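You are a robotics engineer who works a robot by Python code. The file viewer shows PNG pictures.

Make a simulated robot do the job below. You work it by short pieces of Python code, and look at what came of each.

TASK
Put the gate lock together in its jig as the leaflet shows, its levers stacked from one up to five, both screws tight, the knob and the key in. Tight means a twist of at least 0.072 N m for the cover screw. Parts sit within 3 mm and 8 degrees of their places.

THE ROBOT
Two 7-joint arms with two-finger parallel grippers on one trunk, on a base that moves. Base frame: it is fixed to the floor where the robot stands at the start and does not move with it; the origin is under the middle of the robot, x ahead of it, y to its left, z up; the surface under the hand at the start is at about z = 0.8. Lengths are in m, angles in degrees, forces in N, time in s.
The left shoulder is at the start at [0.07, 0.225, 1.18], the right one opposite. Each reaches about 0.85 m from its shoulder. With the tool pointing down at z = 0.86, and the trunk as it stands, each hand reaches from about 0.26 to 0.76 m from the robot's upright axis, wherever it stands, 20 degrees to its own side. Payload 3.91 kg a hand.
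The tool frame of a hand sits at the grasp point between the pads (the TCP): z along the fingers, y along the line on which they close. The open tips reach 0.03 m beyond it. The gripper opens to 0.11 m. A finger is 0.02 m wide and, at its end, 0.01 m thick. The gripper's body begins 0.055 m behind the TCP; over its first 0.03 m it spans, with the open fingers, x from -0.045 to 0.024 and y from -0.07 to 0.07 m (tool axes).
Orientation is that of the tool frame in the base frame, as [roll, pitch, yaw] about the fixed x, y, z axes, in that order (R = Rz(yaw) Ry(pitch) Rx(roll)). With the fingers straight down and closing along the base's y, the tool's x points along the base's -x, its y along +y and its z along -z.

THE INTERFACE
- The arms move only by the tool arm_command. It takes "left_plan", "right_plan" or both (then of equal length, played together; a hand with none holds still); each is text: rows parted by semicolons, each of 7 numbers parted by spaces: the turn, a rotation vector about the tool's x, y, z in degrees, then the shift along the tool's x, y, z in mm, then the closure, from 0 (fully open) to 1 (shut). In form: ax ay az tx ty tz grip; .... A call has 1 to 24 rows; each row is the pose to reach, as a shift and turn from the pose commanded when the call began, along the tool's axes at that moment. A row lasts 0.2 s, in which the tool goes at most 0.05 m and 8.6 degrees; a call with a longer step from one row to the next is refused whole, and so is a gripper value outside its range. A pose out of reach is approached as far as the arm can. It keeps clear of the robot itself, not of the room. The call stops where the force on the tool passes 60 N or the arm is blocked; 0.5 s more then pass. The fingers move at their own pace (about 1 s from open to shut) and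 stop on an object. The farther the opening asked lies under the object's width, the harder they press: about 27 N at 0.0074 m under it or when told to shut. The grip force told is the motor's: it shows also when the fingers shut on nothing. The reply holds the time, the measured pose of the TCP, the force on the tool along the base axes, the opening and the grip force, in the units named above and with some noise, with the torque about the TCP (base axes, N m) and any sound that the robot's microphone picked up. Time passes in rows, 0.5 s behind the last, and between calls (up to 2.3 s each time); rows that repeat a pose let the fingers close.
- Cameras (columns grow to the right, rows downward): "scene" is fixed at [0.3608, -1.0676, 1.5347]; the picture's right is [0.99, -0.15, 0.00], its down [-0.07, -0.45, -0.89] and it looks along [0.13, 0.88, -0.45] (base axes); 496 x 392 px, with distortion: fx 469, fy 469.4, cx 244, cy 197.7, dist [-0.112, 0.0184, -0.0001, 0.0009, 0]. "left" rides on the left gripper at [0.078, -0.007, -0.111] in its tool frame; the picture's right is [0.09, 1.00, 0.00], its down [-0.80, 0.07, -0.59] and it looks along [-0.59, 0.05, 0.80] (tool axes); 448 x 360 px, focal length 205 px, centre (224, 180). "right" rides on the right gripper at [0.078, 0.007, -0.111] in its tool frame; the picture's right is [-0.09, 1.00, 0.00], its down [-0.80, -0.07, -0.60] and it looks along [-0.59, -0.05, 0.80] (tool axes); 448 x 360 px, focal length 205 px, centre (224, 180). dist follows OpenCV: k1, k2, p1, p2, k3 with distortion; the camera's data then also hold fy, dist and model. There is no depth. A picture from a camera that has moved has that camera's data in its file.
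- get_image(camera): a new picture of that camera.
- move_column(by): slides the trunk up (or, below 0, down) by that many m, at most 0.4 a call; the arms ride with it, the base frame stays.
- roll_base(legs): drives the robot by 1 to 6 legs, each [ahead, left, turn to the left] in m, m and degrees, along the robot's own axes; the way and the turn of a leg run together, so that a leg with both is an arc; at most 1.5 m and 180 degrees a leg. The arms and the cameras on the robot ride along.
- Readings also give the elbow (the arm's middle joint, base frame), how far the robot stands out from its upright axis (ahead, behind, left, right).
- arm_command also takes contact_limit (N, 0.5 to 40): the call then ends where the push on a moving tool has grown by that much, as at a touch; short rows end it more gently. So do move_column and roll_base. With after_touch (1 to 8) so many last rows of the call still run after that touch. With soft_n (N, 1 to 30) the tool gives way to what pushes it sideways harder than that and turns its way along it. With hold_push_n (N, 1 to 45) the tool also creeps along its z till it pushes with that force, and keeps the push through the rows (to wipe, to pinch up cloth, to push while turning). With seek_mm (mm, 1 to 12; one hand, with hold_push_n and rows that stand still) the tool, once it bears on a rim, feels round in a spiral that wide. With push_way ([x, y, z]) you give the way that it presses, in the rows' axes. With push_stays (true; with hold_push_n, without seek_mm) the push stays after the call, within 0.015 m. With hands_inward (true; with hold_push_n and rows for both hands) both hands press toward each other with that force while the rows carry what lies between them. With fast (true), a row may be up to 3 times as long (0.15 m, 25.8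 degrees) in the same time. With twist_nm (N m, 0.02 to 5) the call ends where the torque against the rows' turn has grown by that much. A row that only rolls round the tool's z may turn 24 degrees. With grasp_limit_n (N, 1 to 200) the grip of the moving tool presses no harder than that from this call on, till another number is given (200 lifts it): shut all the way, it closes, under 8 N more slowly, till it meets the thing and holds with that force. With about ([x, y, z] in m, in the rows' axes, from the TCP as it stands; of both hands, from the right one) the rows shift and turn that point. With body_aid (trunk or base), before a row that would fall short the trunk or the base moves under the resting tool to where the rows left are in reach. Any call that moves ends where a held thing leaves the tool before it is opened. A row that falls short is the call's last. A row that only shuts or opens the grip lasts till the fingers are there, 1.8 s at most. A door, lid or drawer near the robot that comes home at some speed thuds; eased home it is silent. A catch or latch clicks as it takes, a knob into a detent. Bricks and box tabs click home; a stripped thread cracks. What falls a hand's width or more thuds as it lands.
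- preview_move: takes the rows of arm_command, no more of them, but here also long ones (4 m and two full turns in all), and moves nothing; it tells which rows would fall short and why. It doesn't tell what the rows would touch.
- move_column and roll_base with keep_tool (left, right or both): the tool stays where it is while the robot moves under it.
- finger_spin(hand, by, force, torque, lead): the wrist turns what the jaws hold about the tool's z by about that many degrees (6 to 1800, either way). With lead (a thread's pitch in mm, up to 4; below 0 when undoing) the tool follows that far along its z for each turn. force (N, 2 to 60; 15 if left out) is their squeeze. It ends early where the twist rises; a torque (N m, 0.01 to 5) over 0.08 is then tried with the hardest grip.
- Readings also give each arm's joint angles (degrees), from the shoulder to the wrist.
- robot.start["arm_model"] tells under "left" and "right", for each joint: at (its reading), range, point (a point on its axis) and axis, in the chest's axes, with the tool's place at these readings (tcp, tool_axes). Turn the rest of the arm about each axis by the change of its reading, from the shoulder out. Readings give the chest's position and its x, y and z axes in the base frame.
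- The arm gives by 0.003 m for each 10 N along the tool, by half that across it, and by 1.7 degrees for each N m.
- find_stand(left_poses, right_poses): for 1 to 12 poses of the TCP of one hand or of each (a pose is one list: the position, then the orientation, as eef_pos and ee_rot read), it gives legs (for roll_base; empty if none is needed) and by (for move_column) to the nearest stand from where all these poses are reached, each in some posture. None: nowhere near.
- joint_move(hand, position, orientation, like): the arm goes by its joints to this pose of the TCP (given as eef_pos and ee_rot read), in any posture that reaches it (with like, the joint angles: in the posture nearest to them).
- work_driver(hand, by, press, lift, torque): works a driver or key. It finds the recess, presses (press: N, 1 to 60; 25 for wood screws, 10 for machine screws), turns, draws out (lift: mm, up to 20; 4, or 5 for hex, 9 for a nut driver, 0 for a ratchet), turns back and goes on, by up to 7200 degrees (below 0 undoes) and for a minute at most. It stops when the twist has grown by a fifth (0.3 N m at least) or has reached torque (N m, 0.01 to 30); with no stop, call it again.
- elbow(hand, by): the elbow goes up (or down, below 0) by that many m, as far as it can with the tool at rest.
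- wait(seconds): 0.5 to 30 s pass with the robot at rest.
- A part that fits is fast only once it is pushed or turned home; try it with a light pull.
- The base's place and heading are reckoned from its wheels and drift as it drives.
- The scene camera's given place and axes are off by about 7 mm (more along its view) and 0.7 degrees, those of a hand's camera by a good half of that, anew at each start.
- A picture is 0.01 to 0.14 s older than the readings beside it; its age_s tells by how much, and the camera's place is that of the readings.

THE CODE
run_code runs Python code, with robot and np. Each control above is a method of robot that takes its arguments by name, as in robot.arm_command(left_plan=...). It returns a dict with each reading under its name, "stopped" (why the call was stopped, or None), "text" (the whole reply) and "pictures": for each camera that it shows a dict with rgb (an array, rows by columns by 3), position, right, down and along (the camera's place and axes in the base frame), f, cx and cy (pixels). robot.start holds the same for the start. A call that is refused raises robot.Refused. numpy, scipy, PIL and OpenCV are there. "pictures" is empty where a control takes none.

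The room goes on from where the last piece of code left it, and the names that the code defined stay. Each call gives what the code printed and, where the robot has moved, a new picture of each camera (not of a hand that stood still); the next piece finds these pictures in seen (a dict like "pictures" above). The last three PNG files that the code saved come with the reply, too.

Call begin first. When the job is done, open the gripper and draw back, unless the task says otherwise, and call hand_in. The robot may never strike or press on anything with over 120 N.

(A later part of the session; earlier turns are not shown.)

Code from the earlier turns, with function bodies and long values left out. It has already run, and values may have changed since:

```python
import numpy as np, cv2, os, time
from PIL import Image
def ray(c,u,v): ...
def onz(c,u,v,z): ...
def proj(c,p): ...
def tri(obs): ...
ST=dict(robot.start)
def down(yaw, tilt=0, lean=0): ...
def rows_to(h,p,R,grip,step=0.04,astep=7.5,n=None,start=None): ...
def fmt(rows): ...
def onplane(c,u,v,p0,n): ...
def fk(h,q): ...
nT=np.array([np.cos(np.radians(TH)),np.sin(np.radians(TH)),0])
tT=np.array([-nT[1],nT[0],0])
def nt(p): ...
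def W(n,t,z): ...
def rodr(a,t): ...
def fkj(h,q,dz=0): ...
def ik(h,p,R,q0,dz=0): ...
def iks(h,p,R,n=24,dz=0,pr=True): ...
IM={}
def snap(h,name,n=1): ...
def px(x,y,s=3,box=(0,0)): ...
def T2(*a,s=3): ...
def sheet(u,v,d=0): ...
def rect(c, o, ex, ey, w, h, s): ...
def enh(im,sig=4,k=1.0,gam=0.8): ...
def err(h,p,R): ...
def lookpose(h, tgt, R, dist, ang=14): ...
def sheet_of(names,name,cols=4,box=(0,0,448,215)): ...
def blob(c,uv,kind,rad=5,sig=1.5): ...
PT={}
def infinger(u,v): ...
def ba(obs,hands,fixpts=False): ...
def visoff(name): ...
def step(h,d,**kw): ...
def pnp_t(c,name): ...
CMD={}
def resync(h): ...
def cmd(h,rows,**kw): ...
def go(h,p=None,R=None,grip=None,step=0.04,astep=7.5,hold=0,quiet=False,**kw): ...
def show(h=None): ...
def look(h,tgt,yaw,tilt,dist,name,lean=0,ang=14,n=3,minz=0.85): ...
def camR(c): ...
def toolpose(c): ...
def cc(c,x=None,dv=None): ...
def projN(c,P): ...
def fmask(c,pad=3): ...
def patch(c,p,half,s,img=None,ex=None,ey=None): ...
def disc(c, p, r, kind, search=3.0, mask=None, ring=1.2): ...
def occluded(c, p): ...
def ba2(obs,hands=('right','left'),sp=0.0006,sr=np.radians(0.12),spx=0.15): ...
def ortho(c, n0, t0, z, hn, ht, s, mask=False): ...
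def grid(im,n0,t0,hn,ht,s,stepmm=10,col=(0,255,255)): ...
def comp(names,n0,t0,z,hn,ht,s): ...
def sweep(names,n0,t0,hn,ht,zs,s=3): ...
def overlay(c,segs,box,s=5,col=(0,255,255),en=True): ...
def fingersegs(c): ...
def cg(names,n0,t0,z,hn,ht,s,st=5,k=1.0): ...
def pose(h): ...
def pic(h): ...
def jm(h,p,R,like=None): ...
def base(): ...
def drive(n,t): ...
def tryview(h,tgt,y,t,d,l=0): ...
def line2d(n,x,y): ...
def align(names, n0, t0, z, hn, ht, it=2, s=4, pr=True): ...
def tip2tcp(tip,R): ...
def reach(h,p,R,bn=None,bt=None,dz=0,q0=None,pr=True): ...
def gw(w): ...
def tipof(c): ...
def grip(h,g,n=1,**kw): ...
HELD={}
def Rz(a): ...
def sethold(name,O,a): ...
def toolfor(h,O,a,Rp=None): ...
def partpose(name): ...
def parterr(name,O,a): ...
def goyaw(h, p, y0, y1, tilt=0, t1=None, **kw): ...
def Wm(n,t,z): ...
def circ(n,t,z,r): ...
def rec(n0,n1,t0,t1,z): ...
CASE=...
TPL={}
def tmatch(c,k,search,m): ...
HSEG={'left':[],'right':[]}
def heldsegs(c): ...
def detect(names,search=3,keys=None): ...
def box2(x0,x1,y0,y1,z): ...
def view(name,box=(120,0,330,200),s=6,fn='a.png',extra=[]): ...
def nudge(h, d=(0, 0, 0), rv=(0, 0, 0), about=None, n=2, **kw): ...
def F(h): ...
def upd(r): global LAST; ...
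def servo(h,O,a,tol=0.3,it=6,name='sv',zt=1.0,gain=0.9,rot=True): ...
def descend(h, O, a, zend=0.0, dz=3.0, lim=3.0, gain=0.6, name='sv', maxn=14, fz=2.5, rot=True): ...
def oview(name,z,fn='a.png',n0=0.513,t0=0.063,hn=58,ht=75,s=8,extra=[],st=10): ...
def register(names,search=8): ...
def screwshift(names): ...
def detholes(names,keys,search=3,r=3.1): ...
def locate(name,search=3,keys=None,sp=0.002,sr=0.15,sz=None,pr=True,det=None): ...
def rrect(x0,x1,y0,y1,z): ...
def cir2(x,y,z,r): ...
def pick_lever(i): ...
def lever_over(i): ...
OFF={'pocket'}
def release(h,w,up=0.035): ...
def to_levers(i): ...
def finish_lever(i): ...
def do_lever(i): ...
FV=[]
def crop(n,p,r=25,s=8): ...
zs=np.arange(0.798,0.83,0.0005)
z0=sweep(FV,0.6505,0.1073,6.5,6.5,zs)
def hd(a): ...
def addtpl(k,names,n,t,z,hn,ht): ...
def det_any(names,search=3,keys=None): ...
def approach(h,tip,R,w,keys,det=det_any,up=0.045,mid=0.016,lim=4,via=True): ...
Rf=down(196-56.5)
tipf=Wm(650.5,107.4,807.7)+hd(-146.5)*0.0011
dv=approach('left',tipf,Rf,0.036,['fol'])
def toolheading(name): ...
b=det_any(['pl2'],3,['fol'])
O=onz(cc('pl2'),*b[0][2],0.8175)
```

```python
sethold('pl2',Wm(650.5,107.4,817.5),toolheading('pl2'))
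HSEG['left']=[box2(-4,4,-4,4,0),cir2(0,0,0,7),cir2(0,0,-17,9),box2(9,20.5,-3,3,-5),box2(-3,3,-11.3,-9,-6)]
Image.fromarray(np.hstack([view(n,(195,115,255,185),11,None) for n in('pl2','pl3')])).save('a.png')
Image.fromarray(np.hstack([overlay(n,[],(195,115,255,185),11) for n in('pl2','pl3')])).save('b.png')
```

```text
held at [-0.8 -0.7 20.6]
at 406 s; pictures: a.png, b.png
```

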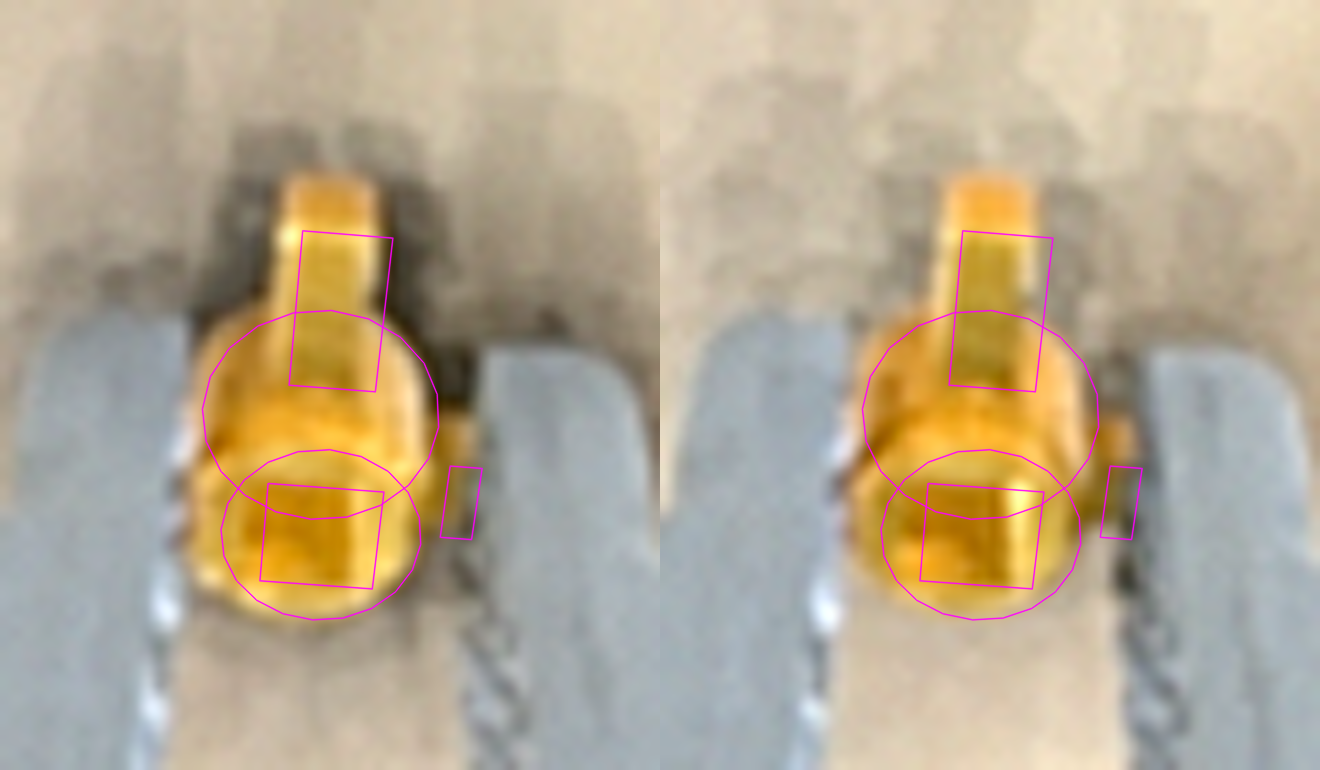

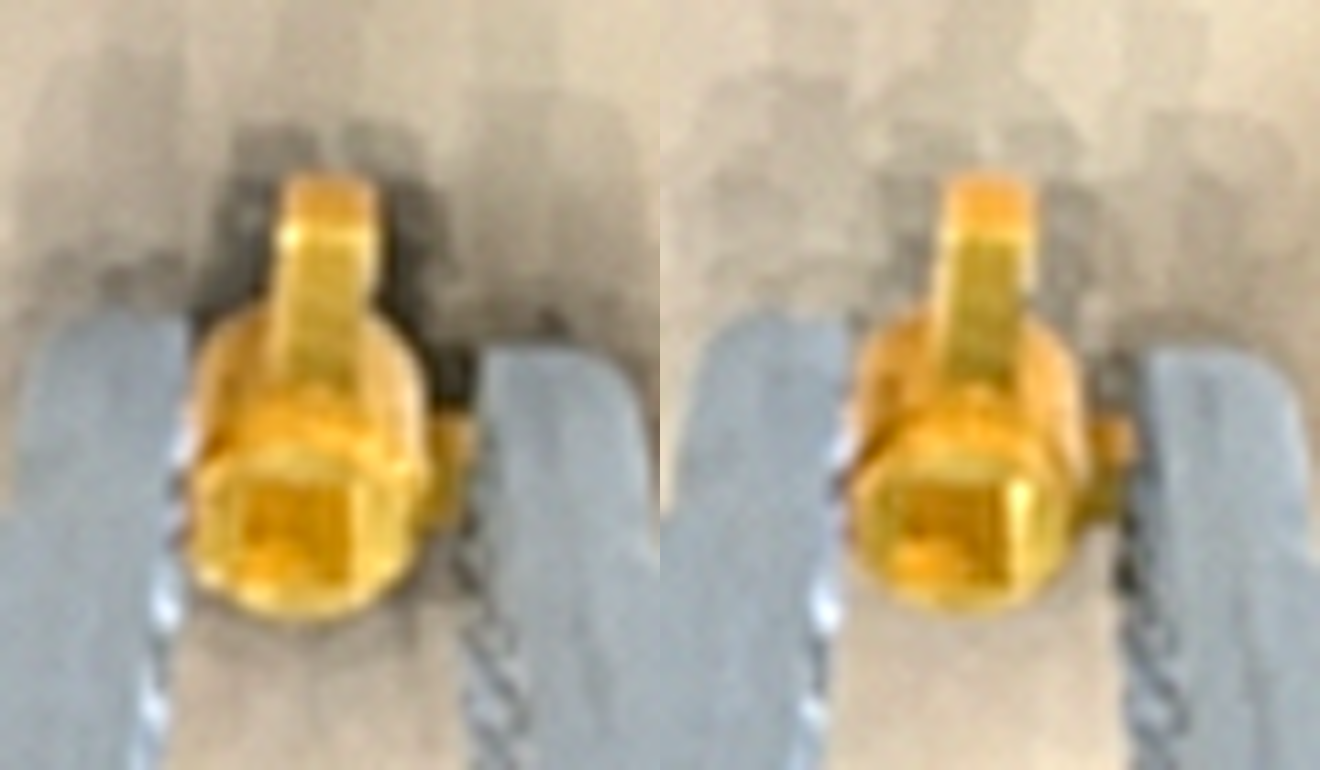

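```python
def shifthold(h,d): HELD[h]=(HELD[h][0]+np.array(d)/1000,HELD[h][1])
shifthold('left',(0.2,-1.15,0))
OF=Wm(523.0,66.9,837)
go('left',CMD['left'][0]+[0,0,0.04],quiet=True)
p,R=toolfor('left',OF+[0,0,0.035],0);go('left',p,R,quiet=True,hold=1)
servo('left',OF+[0,0,0.012],0,it=5);view('sv',(150,70,310,195),8);
```

```text
locate sFL:0.0 sFR:0.2 sNL:0.2 bL:0.0 ribA:0.2 stop1:0.2 stop2:0.1 g1:0.2 g0:0.5 dv [-1.4  0.2  0.8] [0.   0.   0.13]
 err [  0.36   0.26 -23.28] rot [-0.09  0.1  -0.25] F [-0.3  0.6 -0.1]
 err [-0.07 -0.69 -1.53] rot [-0.12  0.17 -0.24] F [-0.4  0.4 -1. ]
 err [0.11 0.24 0.13] rot [ 0.   -0.09  0.29] F [-0.1 -0.5  0.1]
at 410 s; pictures: scene, left, a.png
```

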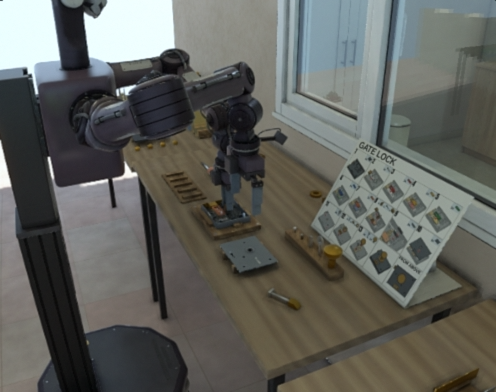

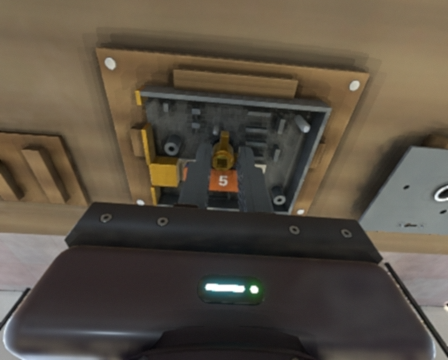

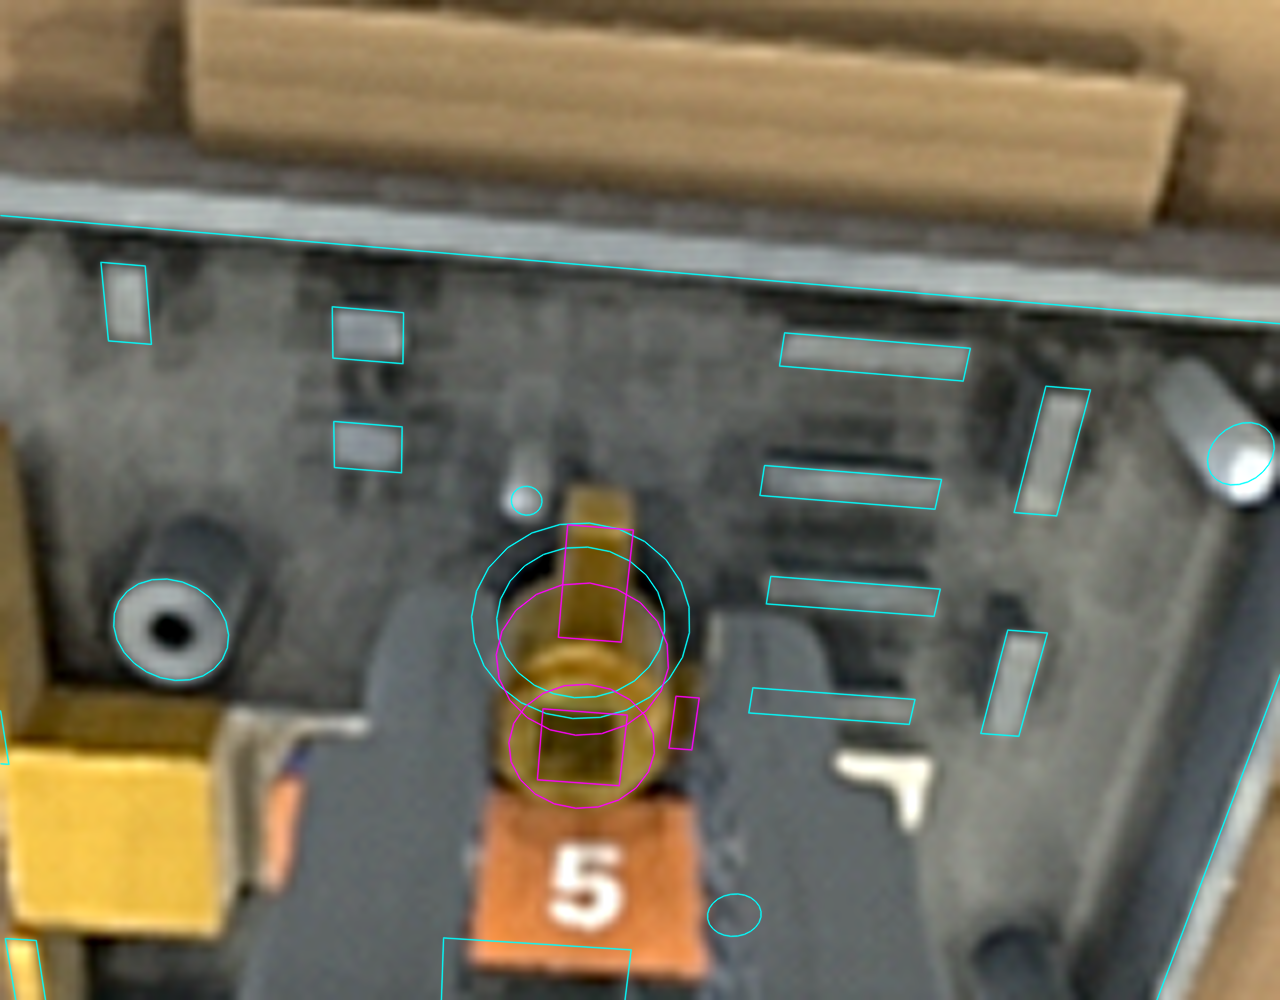

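```python
en=descend('left',OF,0,zend=-2,dz=2.0,lim=3,fz=2,rot=False);view('sv',(170,90,290,185),9);
```

```text
left 11.9 err [0.11 0.23] rot [ 0.   -0.09  0.29] F [-0.1 -0.5  0.1] T [0.01 0.02 0.04] 
 left 9.7 err [-0.29 -0.14] rot [ 0.03 -0.09  0.26] F [ 0.3  0.1 -0.5] T [0.01 0.01 0.01] 
 left 7.4 err [-0.26  0.49] rot [ 0.05 -0.07  0.26] F [-0.  -0.6 -0.4] T [0.02 0.03 0.02] 
 left 5.4 err [-0.32  0.86] rot [ 0.03 -0.05  0.25] F [-0.1  0.1 -0.5] T [ 0.04 -0.03  0.05] 
 left 4.8 err [-0.59  0.69] rot [ 0.04 -0.05  0.23] F [-0.   0.3  0.6] T [ 0.01  0.02 -0.02] stopped in row 2 (left hand): the force on the tool changed by as much as was asked; the commanded pose now lies on the row's line, as far along as the tool got
at 414 s; pictures: scene, left, a.png
```

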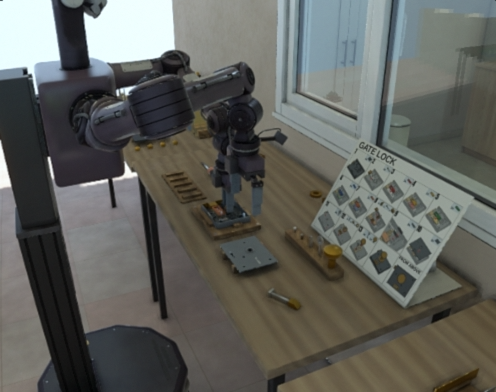

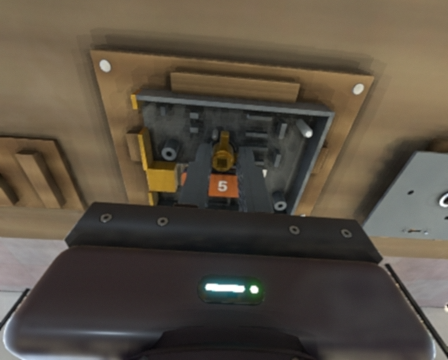

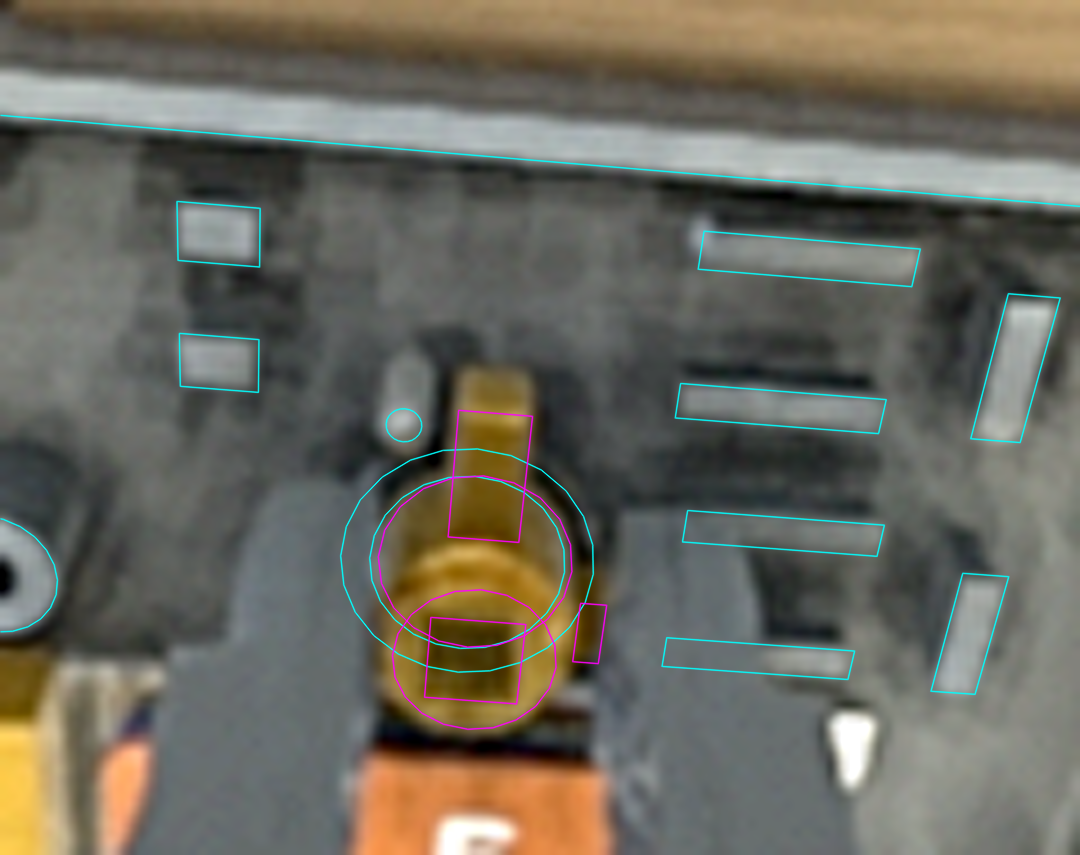

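```python
def meas(h,O,a,name='sv',pr=True):
    snap(h,name,2);locate(name,4,pr=False);e,rv=parterr(name,O,a);en=nt(e)*1000
    if pr: print(' left %.1f'%-en[2],'err',en[:2].round(2),'rot',rv.round(1),'F',F(h),'T',nt(np.array(ST[h+'_torque'])).round(2),'STOP' if ST['stopped'] else '')
    return en
def slide_in(h,O,a,offs=((0,0),),drop=1.2,fwant=2.5,per=3):
    en=meas(h,O,a);z0=-en[2]
    for o in offs:
        for j in range(per):
            f=F(h);d=np.array([en[0]+o[0],en[1]+o[1],0.])
            if j and np.abs(d).max()<0.2: break
            d[:2]=np.clip(d[:2]*0.9,-1,1);d[2]=np.clip((f[2]-fwant)*0.25,-0.7,0.7)
            nudge(h,Wm(*d),n=4);en=meas(h,O,a)
            if -en[2]<z0-drop: print('dropped');return True
            if np.abs(F(h)).max()>10: print('force');return False
    return False
slide_in('left',OF,0,offs=((0,0),(-0.5,0)));
```

```text
left 4.8 err [-0.58  0.7 ] rot [ 0.  -0.   0.2] F [-0.   0.3  0.6] T [ 0.01  0.02 -0.02] STOP
 left 3.6 err [-0.11 -0.28] rot [ 0.  -0.   0.2] F [-0.  -0.1 -0.3] T [0.02 0.03 0.01] 
 left 3.7 err [-0.08 -0.23] rot [ 0.  -0.   0.2] F [-0.   0.3 -0.3] T [ 0.02  0.04 -0.02] 
 left 2.5 err [-0.07  0.08] rot [ 0.  -0.   0.3] F [-0.   0.1 -0.5] T [-0.03 -0.03  0.  ] 
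dropped
at 416 s; pictures: scene
```

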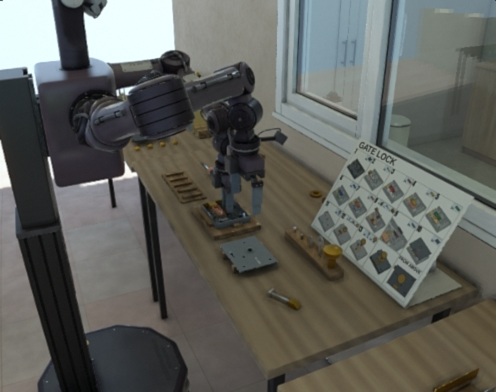

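```python
en=descend('left',OF,0,zend=-2,dz=1.5,lim=3,fz=2,rot=False)
release('left',0.025);HELD.pop('left',None)
go('left',CMD['left'][0]+[0,0,0.02],grip=gw(0.08),quiet=True)
OFF.add('ring')
look('left',W(0.523,0.065,0.83),196,-14,0.19,'k0');locate('k0');oview('k0',0.832,n0=0.525,t0=0.065,hn=42,ht=68,s=9);
```

```text
left 2.5 err [-0.07  0.09] rot [ 0.03 -0.03  0.26] F [-0.   0.1 -0.5] T [-0.03 -0.03  0.  ] 
 left 1.4 err [-0.07  0.37] rot [ 0.07 -0.    0.22] F [-0.2 -0.2 -0.6] T [-0.    0.02  0.  ] 
 left 0.9 err [-0.37  0.18] rot [ 0.04 -0.08  0.19] F [0.4 0.9 0.6] T [ 0.04 -0.01  0.02] stopped in row 2 (left hand): the force on the tool changed by as much as was asked; the commanded pose now lies on the row's line, as far along as the tool got
left nt [0.5251 0.0662 0.8565] yaw 195.6 z [-0.004 -0.005 -1.   ] F [-0.4 -0.3  0.5] T [0.02, -0.02, 0.0] w 0.0251 gf 0.1 q [  94    3 -112   87  -68    5   -6] | stop None
locate sFL:0.3 sFR:0.1 bL:0.1 ribA:0.1 ribB:0.2 stop1:0.1 stop2:0.1 g1:0.1 g0:0.0 dv [-0.2  0.1  0.3] [-0.02  0.    0.1 ]
at 423 s; pictures: scene, left, a.png
```

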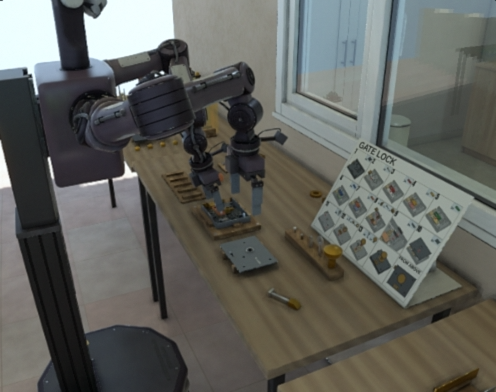

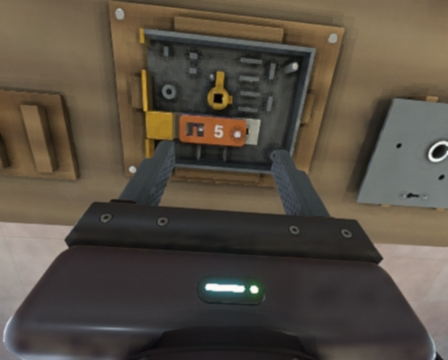

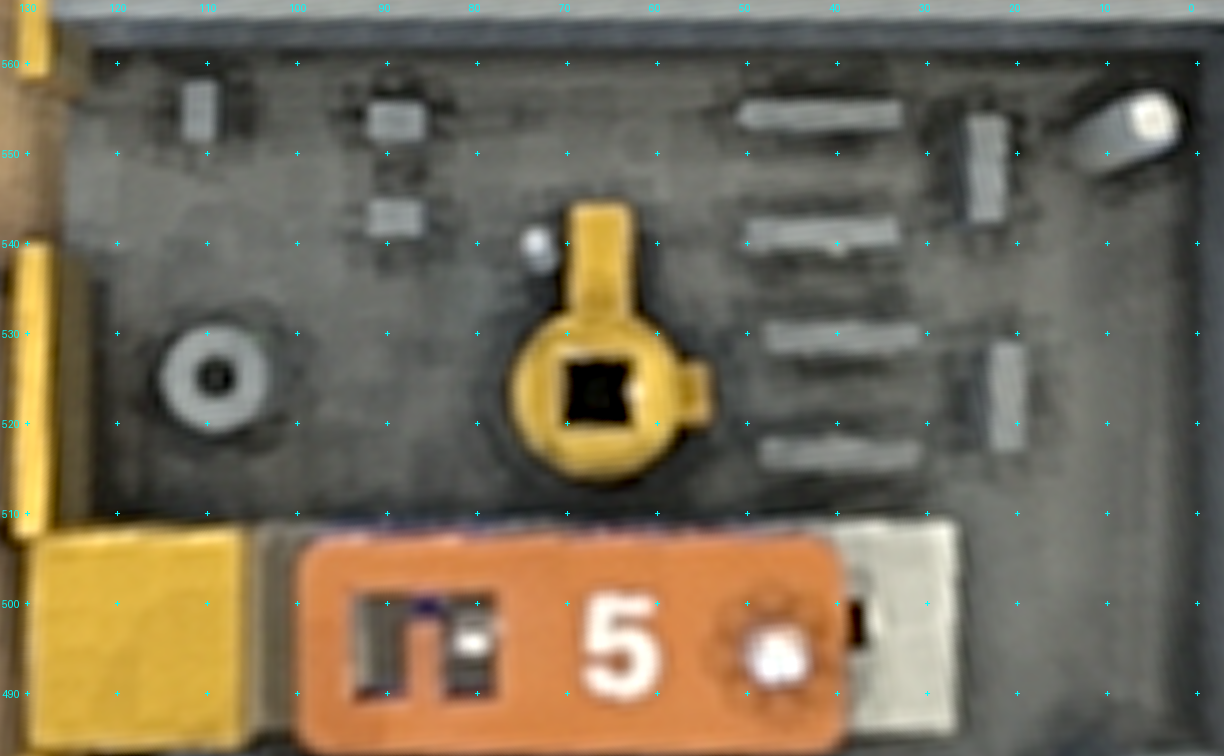

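```python
go('left',W(0.52,0.33,0.95),down(196),quiet=True)
c=cc('cover0');a_=onz(c,*px(975,330),0.808);b_=onz(c,*px(1195,220),0.81);print(nt(a_),nt(b_))
LA=(a_+b_)/2;LAV=[]
for i,v in enumerate([(196,-14,0.19),(196,12,0.2),(150,-14,0.19),(110,-5,0.19),(240,-10,0.19),(286,-14,0.19),(196,-32,0.2)]):
    print(tryview('right',LA,*v))
    look('right',LA,*v,'la%d'%i,minz=0.83);LAV.append('la%d'%i)
Image.fromarray(np.vstack([np.hstack([crop(n,LA,60,3) for n in (LAV+LAV[:1])[i:i+4]]) for i in(0,4)])).save('a.png')
```

```text
[ 0.472 -0.325  0.808] [ 0.5    -0.3821  0.81  ]
(0, 25, array([ 56., 103., -79., 119., -53.,  -8., -76.]))
short la0 0.2030057322113677
right nt [ 0.4527 -0.224   1.0335] yaw 195.9 z [ 0.007 -0.    -1.   ] F [ 0.2 -0.1  0.4] T [-0.01, 0.01, -0.01] w 0.1099 gf 0.1 q [ 156   69 -147  127  -84   19  -42] | stop None
(0, 0, array([ 111.,   72., -127.,   94.,  -84.,    9.,  -72.]))
short la1 0.15986782231533817
right nt [ 0.457  -0.2384  1.0129] yaw 195.9 z [-0.023  0.004 -1.   ] F [ 0.7 -0.3 -0.3] T [-0.03, -0.01, 0.0] w 0.1099 gf 0.0 q [ 152   70 -148  123  -83   17  -46] | stop None
(0, 12, array([ 65.,  89., -82., 120., -72., -22., -16.]))
(0, 5, array([  95.,   78., -109.,  106.,  -79.,   -7.,   23.]))
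(0, 21, array([  46.,   98.,  -64.,  105.,  -63.,    7., -125.]))
(24, 0, array([ 121.,   83., -141.,   85.,  -70.,   19., -172.]))
(0, 16, array([ 10., 119., -68., 128.,   2., -11., -80.]))
at 443 s; pictures: scene, right, left, a.png
```

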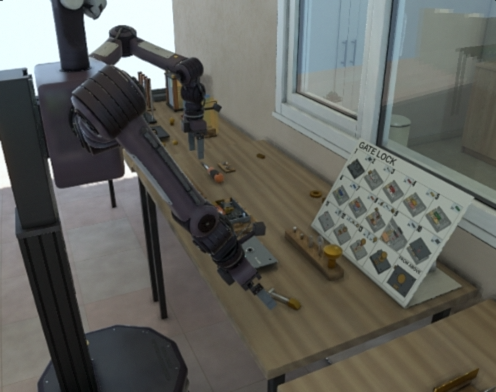

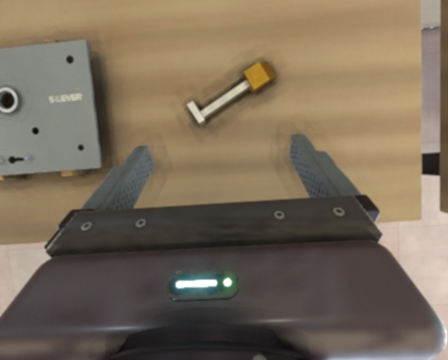

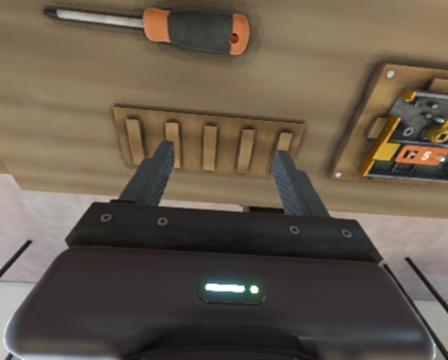

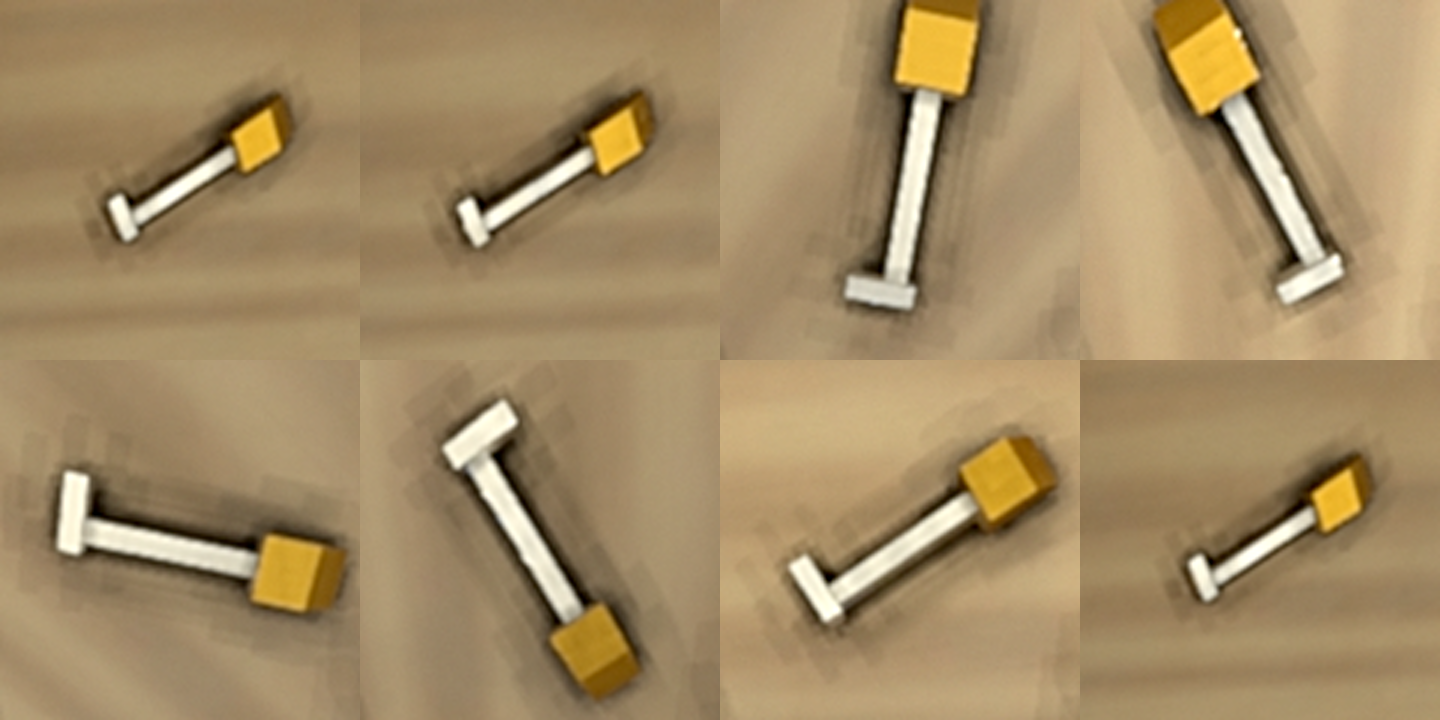

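```python
go('right',W(0.47,-0.33,0.89),down(196,-10),quiet=True)
V=LAV[2:];zs=np.arange(0.796,0.83,0.0005)
z0=sweep(V,0.5005,-0.381,11,11,zs);print(z0)
align(V,0.5005,-0.381,z0[0],11,11)
print('head',sweep(V,0.5005,-0.381,11,11,zs),'rod',sweep(V,0.485,-0.351,8,8,zs),'flange',sweep(V,0.473,-0.326,9,7,zs))
Image.fromarray(np.vstack([cg(V,0.487,-0.357,z,26,42,12) for z in(z0[0],z0[0]-0.006)])).save('a.png')
```

```text
(np.float64(0.814), np.float32(0.85))
align [[np.float64(0.3), np.float64(0.1)], [np.float64(0.4), np.float64(-0.7)], [np.float64(-0.3), np.float64(-0.8)], [np.float64(-0.0), np.float64(0.6)], [np.float64(-0.4), np.float64(0.8)]]
head (np.float64(0.8135), np.float32(0.9)) rod (np.float64(0.8125), np.float32(0.99)) flange (np.float64(0.8115), np.float32(0.97))
at 445 s; pictures: scene, right, a.png
```

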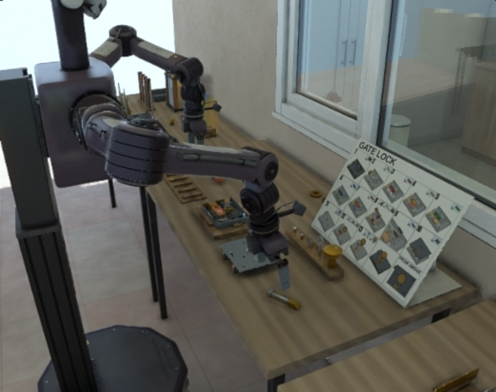

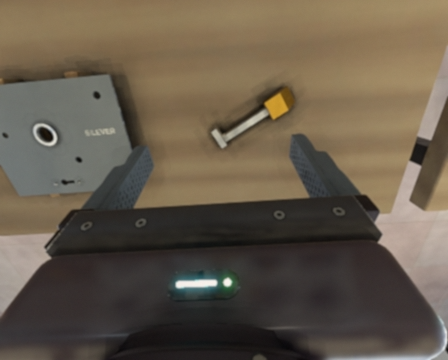

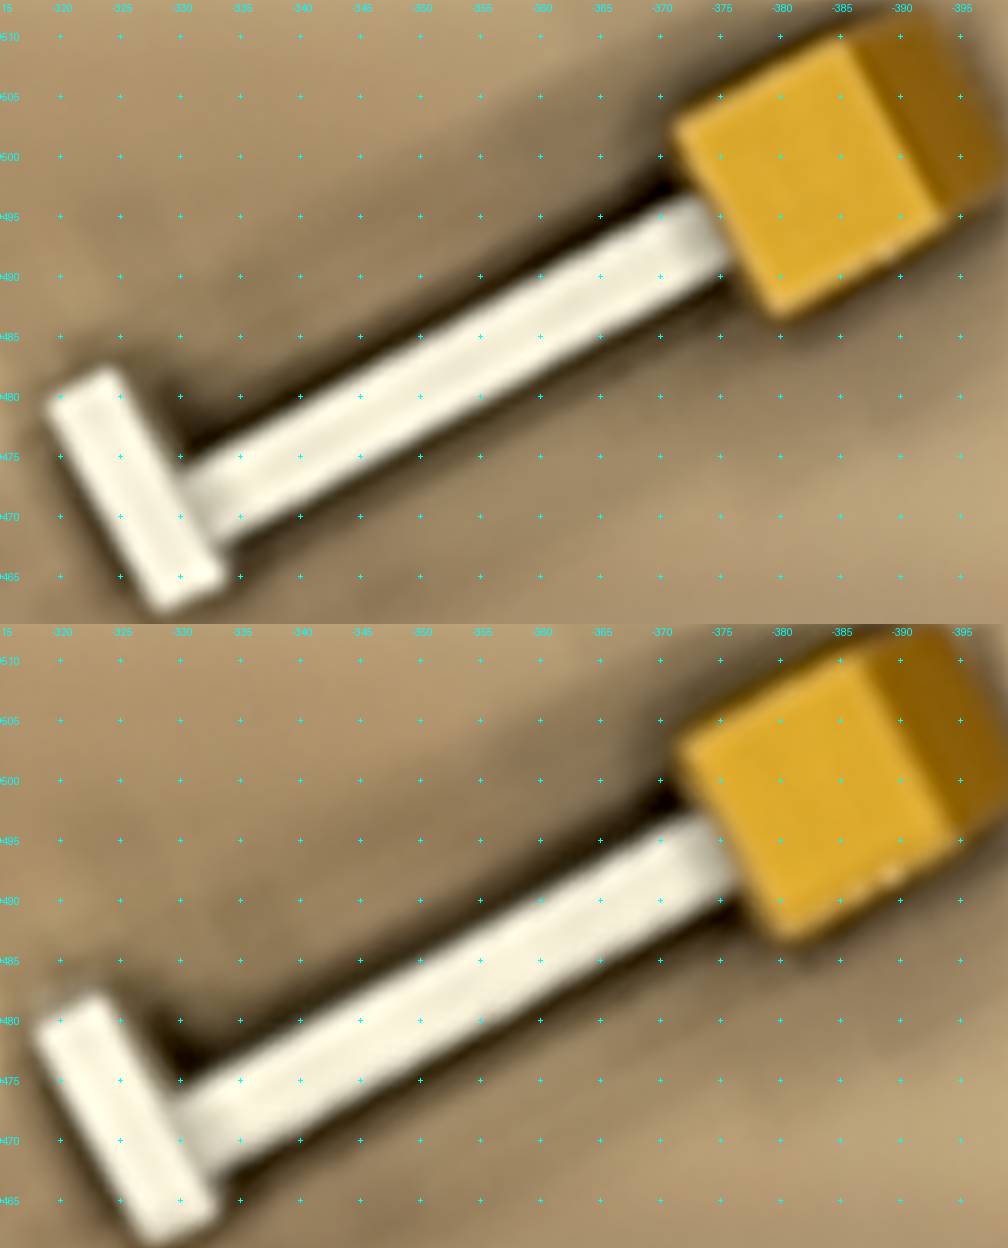

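```python
AL_=-61.3;OL=Wm(494.45,-375.4,813.8)
tipl=OL-hd(AL_)*0.013;tipl[2]=0.808
for bn,bt in[(None,None),(0.09,0.0),(0.06,-0.08),(0.15,0.0)]:
    print(bn,bt)
    for y in(314.7,134.7): reach('right',tip2tcp(tipl,down(y)),down(y),bn,bt,q0=[90,70,-110,110,-70,0])
    for y in(106,286): reach('right',Wm(548.6,101,860),down(y),bn,bt,q0=[100,0,-114,80,-68,14])
show('right');print(ST['chest position'])
```

```text
None None
   right err 0 margin 9 [ 65.  80. -82.  93. -74.  -5. 163.]
   right err 0 margin 12 [ 78.  80. -96.  94. -72.  -3. -16.]
   right err 0 margin 17 [  96.    8. -114.   87.  -67.    7.   78.]
   right err 0 margin 18 [  96.    8. -115.   87.  -66.    7. -101.]
0.09 0.0
   right err 4 margin 0 [ 107.   69. -133.  108.  -63.   -2. -172.]
   right err 0 margin 12 [  83.   73. -103.  106.  -72.   -7.    3.]
   right err 0 margin 12 [  93.  -11. -113.   68.  -69.   11.   80.]
   right err 0 margin 12 [  93.  -11. -113.   68.  -69.   12. -100.]
0.06 -0.08
   right err 0 margin 10 [  96.   57. -119.  106.  -66.   -3. -162.]
   right err 0 margin 13 [  89.   59. -109.  105.  -71.   -6.   16.]
   right err 103 margin 0 [  91.  -23. -125.   37.  -67.   28.   75.]
   right err 76 margin 0 [  35.  -23.  -35.   55.    1. -100.  133.]
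0.15 0.0
   right err 11 margin 0 [  98.   82. -121.  118.  -69.  -10. -172.]
   right err 0 margin 12 [ 71.  83. -93. 118. -72. -12.   4.]
   right err 0 margin 14 [  95.   -9. -112.   82.  -68.    8.   91.]
   right err 0 margin 14 [  95.   -9. -113.   83.  -68.    8.  -89.]
right nt [ 0.4705 -0.3283  0.8914] yaw 196.1 z [ 0.177 -0.001 -0.984] F [-0.1 -0.8 -1.1] T [0.01, 0.01, -0.05] w 0.1099 gf 0.2 q [  4  99 -22 116 -60  -4 -67] | stop None
[0.0571, 0.1262, 1.2111]
at 445 s; pictures: none, as the robot has not moved
```

```python
addtpl('lflange',V,472.5,-326.3,812,12,10);addtpl('lrod',V,478,-345,812.5,8,8)
go('right',W(0.50,-0.33,0.93),down(196,0),quiet=True)
Rl=down(314.7)
r=jm('right',tip2tcp(tipl+[0,0,0.085],Rl),Rl,like=[85,78,-98,100,-76,0,163])
```

```text
right nt [ 0.4887 -0.3643  0.9225] yaw 314.8 z [ 0.001  0.002 -1.   ] F [0.3 1.  0.7] T [0.0, 0.0, -0.03] w 0.1099 gf 0.1 q [ 100   84 -106   99  -84    0  166] | stop None
at 452 s; pictures: scene, right
```

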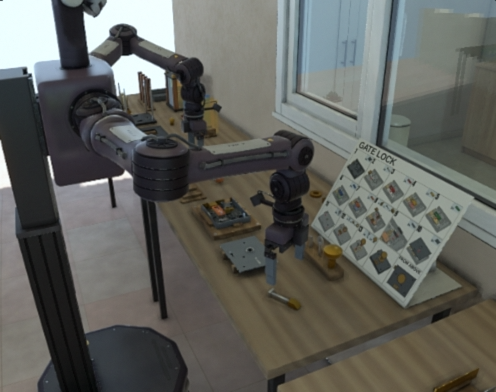

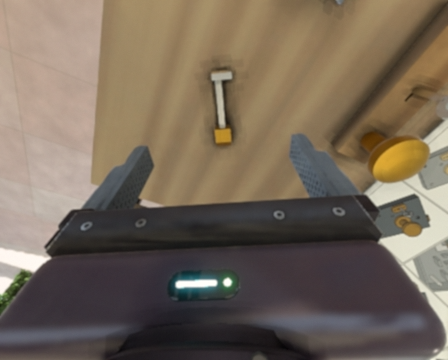

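```python
dv=approach('right',tipl,Rl,0.022,['lflange']);show('right')
Image.fromarray(np.hstack([np.array(grid(enh(ortho('pl',0.487,-0.357,z,30,42,8),6),0.487,-0.357,30,42,8,5)) for z in(0.812,)])).save('a.png')
```

```text
locate lflange:0.0 dv [ 0.1 -0.9  0. ] [-0. -0.  0.]
 tip err [  2.4  -0.6 -15.2] [-0.5  0.4 -0.1]
locate lflange:0.0 dv [-0.5 -0.4  0. ] [-0.  0.  0.]
 tip err [-0.1  0.9  0.4] [0.2 0.9 0. ]
right nt [ 0.4903 -0.3655  0.8366] yaw 314.7 z [-0.003 -0.002 -1.   ] F [0.2 0.9 0. ] T [0.01, -0.06, -0.05] w 0.0216 gf 0.1 q [  89   80 -110   94  -69   -2  165] | stop None
at 455 s; pictures: scene, right, a.png
```

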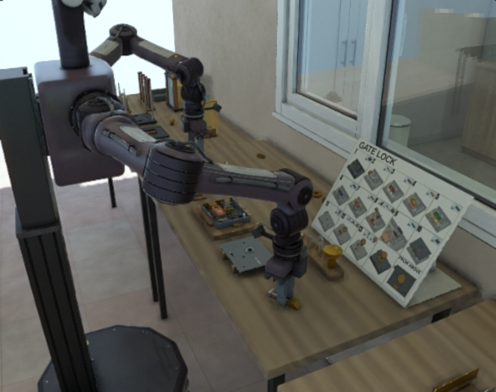

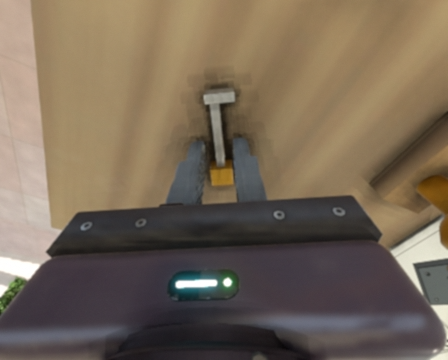

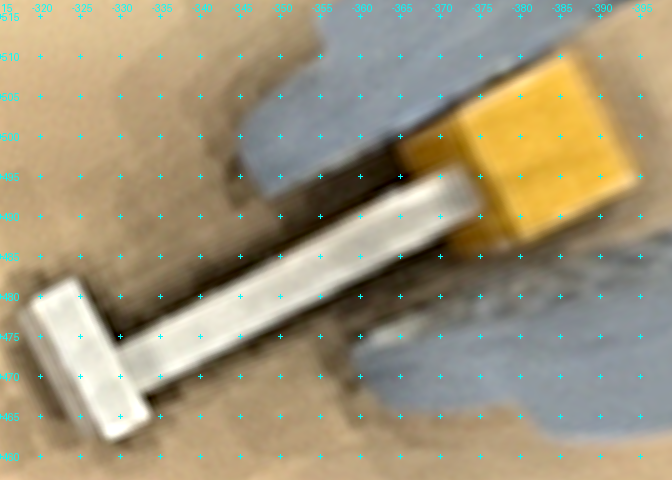

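```python
grip('right',1.0,2);snap('right','pl2',3);IM['pl2']['dv']=dv.copy()
go('right',CMD['right'][0]+[0,0,0.02],step=0.007,hold=1);snap('right','pl3',3)
b=det_any(['pl2'],3,['lflange']);sh=onz(cc('pl2'),*b[0][2],0.812)-PT['lflange'];print(nt(sh)*1000,toolheading('pl2'))
# reference: where the rod meets the flange, at the rod's top
sethold('pl2',Wm(470.1,-331.0,812)+sh,toolheading('pl2')-180)
HSEG['right']=[box2(0,50.6,-3,3,0),box2(-6,0,-5,14.3,0),box2(50.6,66.6,-8.8,8.8,1.8),box2(-6,0,-5,14.3,-12)]
Image.fromarray(np.hstack([view(n,(185,75,260,195),8,None) for n in('pl2','pl3')])).save('a.png')
```

```text
right nt [ 0.4903 -0.3654  0.8367] yaw 314.7 z [-0.004 -0.    -1.   ] F [-0.6  0.3 -0.2] T [0.01, 0.0, 0.01] w 0.005 gf 27.3 q [  89   80 -110   94  -69   -2  165] | stop None
right nt [ 0.4903 -0.366   0.8598] yaw 314.7 z [-0.005 -0.001 -1.   ] F [ 0.8 -0.4 -0.8] T [-0.01, 0.02, 0.03] w 0.005 gf 27.0 q [  91   81 -108   95  -73   -2  165] | stop None
[-0.0004  0.2092  0.    ] 118.68138924849421
held at [38.6  0.3 25.7]
at 457 s; pictures: scene, right, a.png
```

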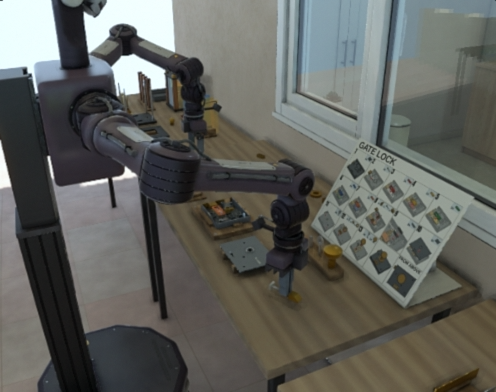

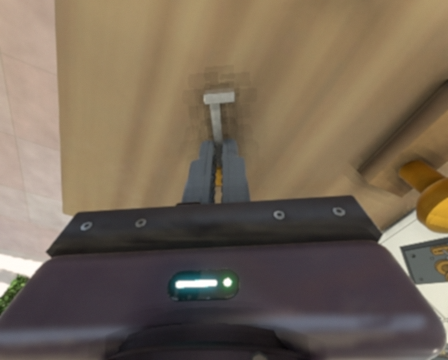

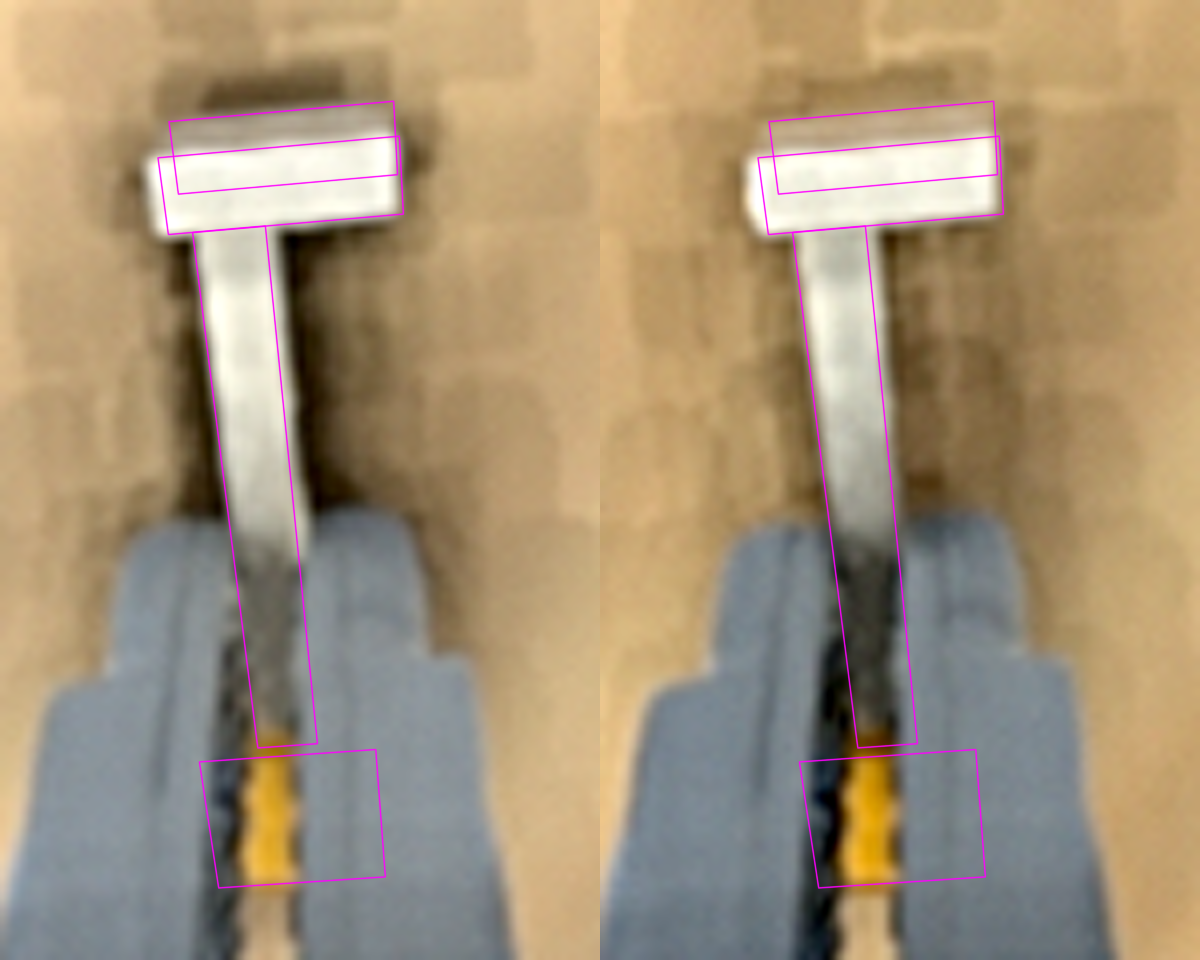

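```python
go('right',CMD['right'][0]+[0,0,0.045],quiet=True)
goyaw('right',W(0.52,-0.15,0.915),-45.3,40);show('right')
OLt=Wm(548.6,63.6,831.7);O1=OLt+Wm(0,-2.2,0)
p,R=toolfor('right',O1+[0,0,0.05],90);go('right',p,R,hold=1)
CASE+= [rec(532,543.7,63.2,69.2,832),circ(523,66.8,834.5,9)]
servo('right',O1+[0,0,0.021],90,it=5);view('sv',(130,40,330,195),6);
```

```text
right nt [ 0.5189 -0.1486  0.916 ] yaw 39.9 z [-0.001  0.002 -1.   ] F [ 0.3 -0.4 -0.9] T [0.01, -0.01, 0.03] w 0.005 gf 26.7 q [ 106   55 -116  113  -75    3  121] | stop None
right nt [0.5495 0.0983 0.9071] yaw 106.0 z [ 0.005 -0.002 -1.   ] F [ 0.3 -0.1 -0.8] T [-0.01, 0.0, 0.01] w 0.005 gf 27.4 q [ 102   10 -113   91  -68   11   81] | stop None
locate sNL:0.1 bL:0.0 ribA:0.6 ribB:0.5 stop1:0.5 stop2:0.5 dv [ 0.8 -1.6  0. ] [-0.01 -0.   -0.01]
 err [ -0.85   2.6  -29.01] rot [-0.01  0.01  0.03] F [ 0.3 -0.1 -0.8]
 err [ 1.04 -1.98  0.31] rot [ 0.1   0.04 -0.05] F [-1.  -0.  -0.7]
 err [-0.32 -0.26 -0.11] rot [0.05 0.01 0.01] F [-0.5 -0.5 -1. ]
 err [-0.47 -0.69 -0.49] rot [ 0.11  0.06 -0.02] F [ 0.5 -0.9 -1.6]
 err [ 0.29  0.06 -0.13] rot [ 0.01  0.04 -0.06] F [ 0.6  0.6 -1.7]
at 465 s; pictures: scene, right, a.png
```

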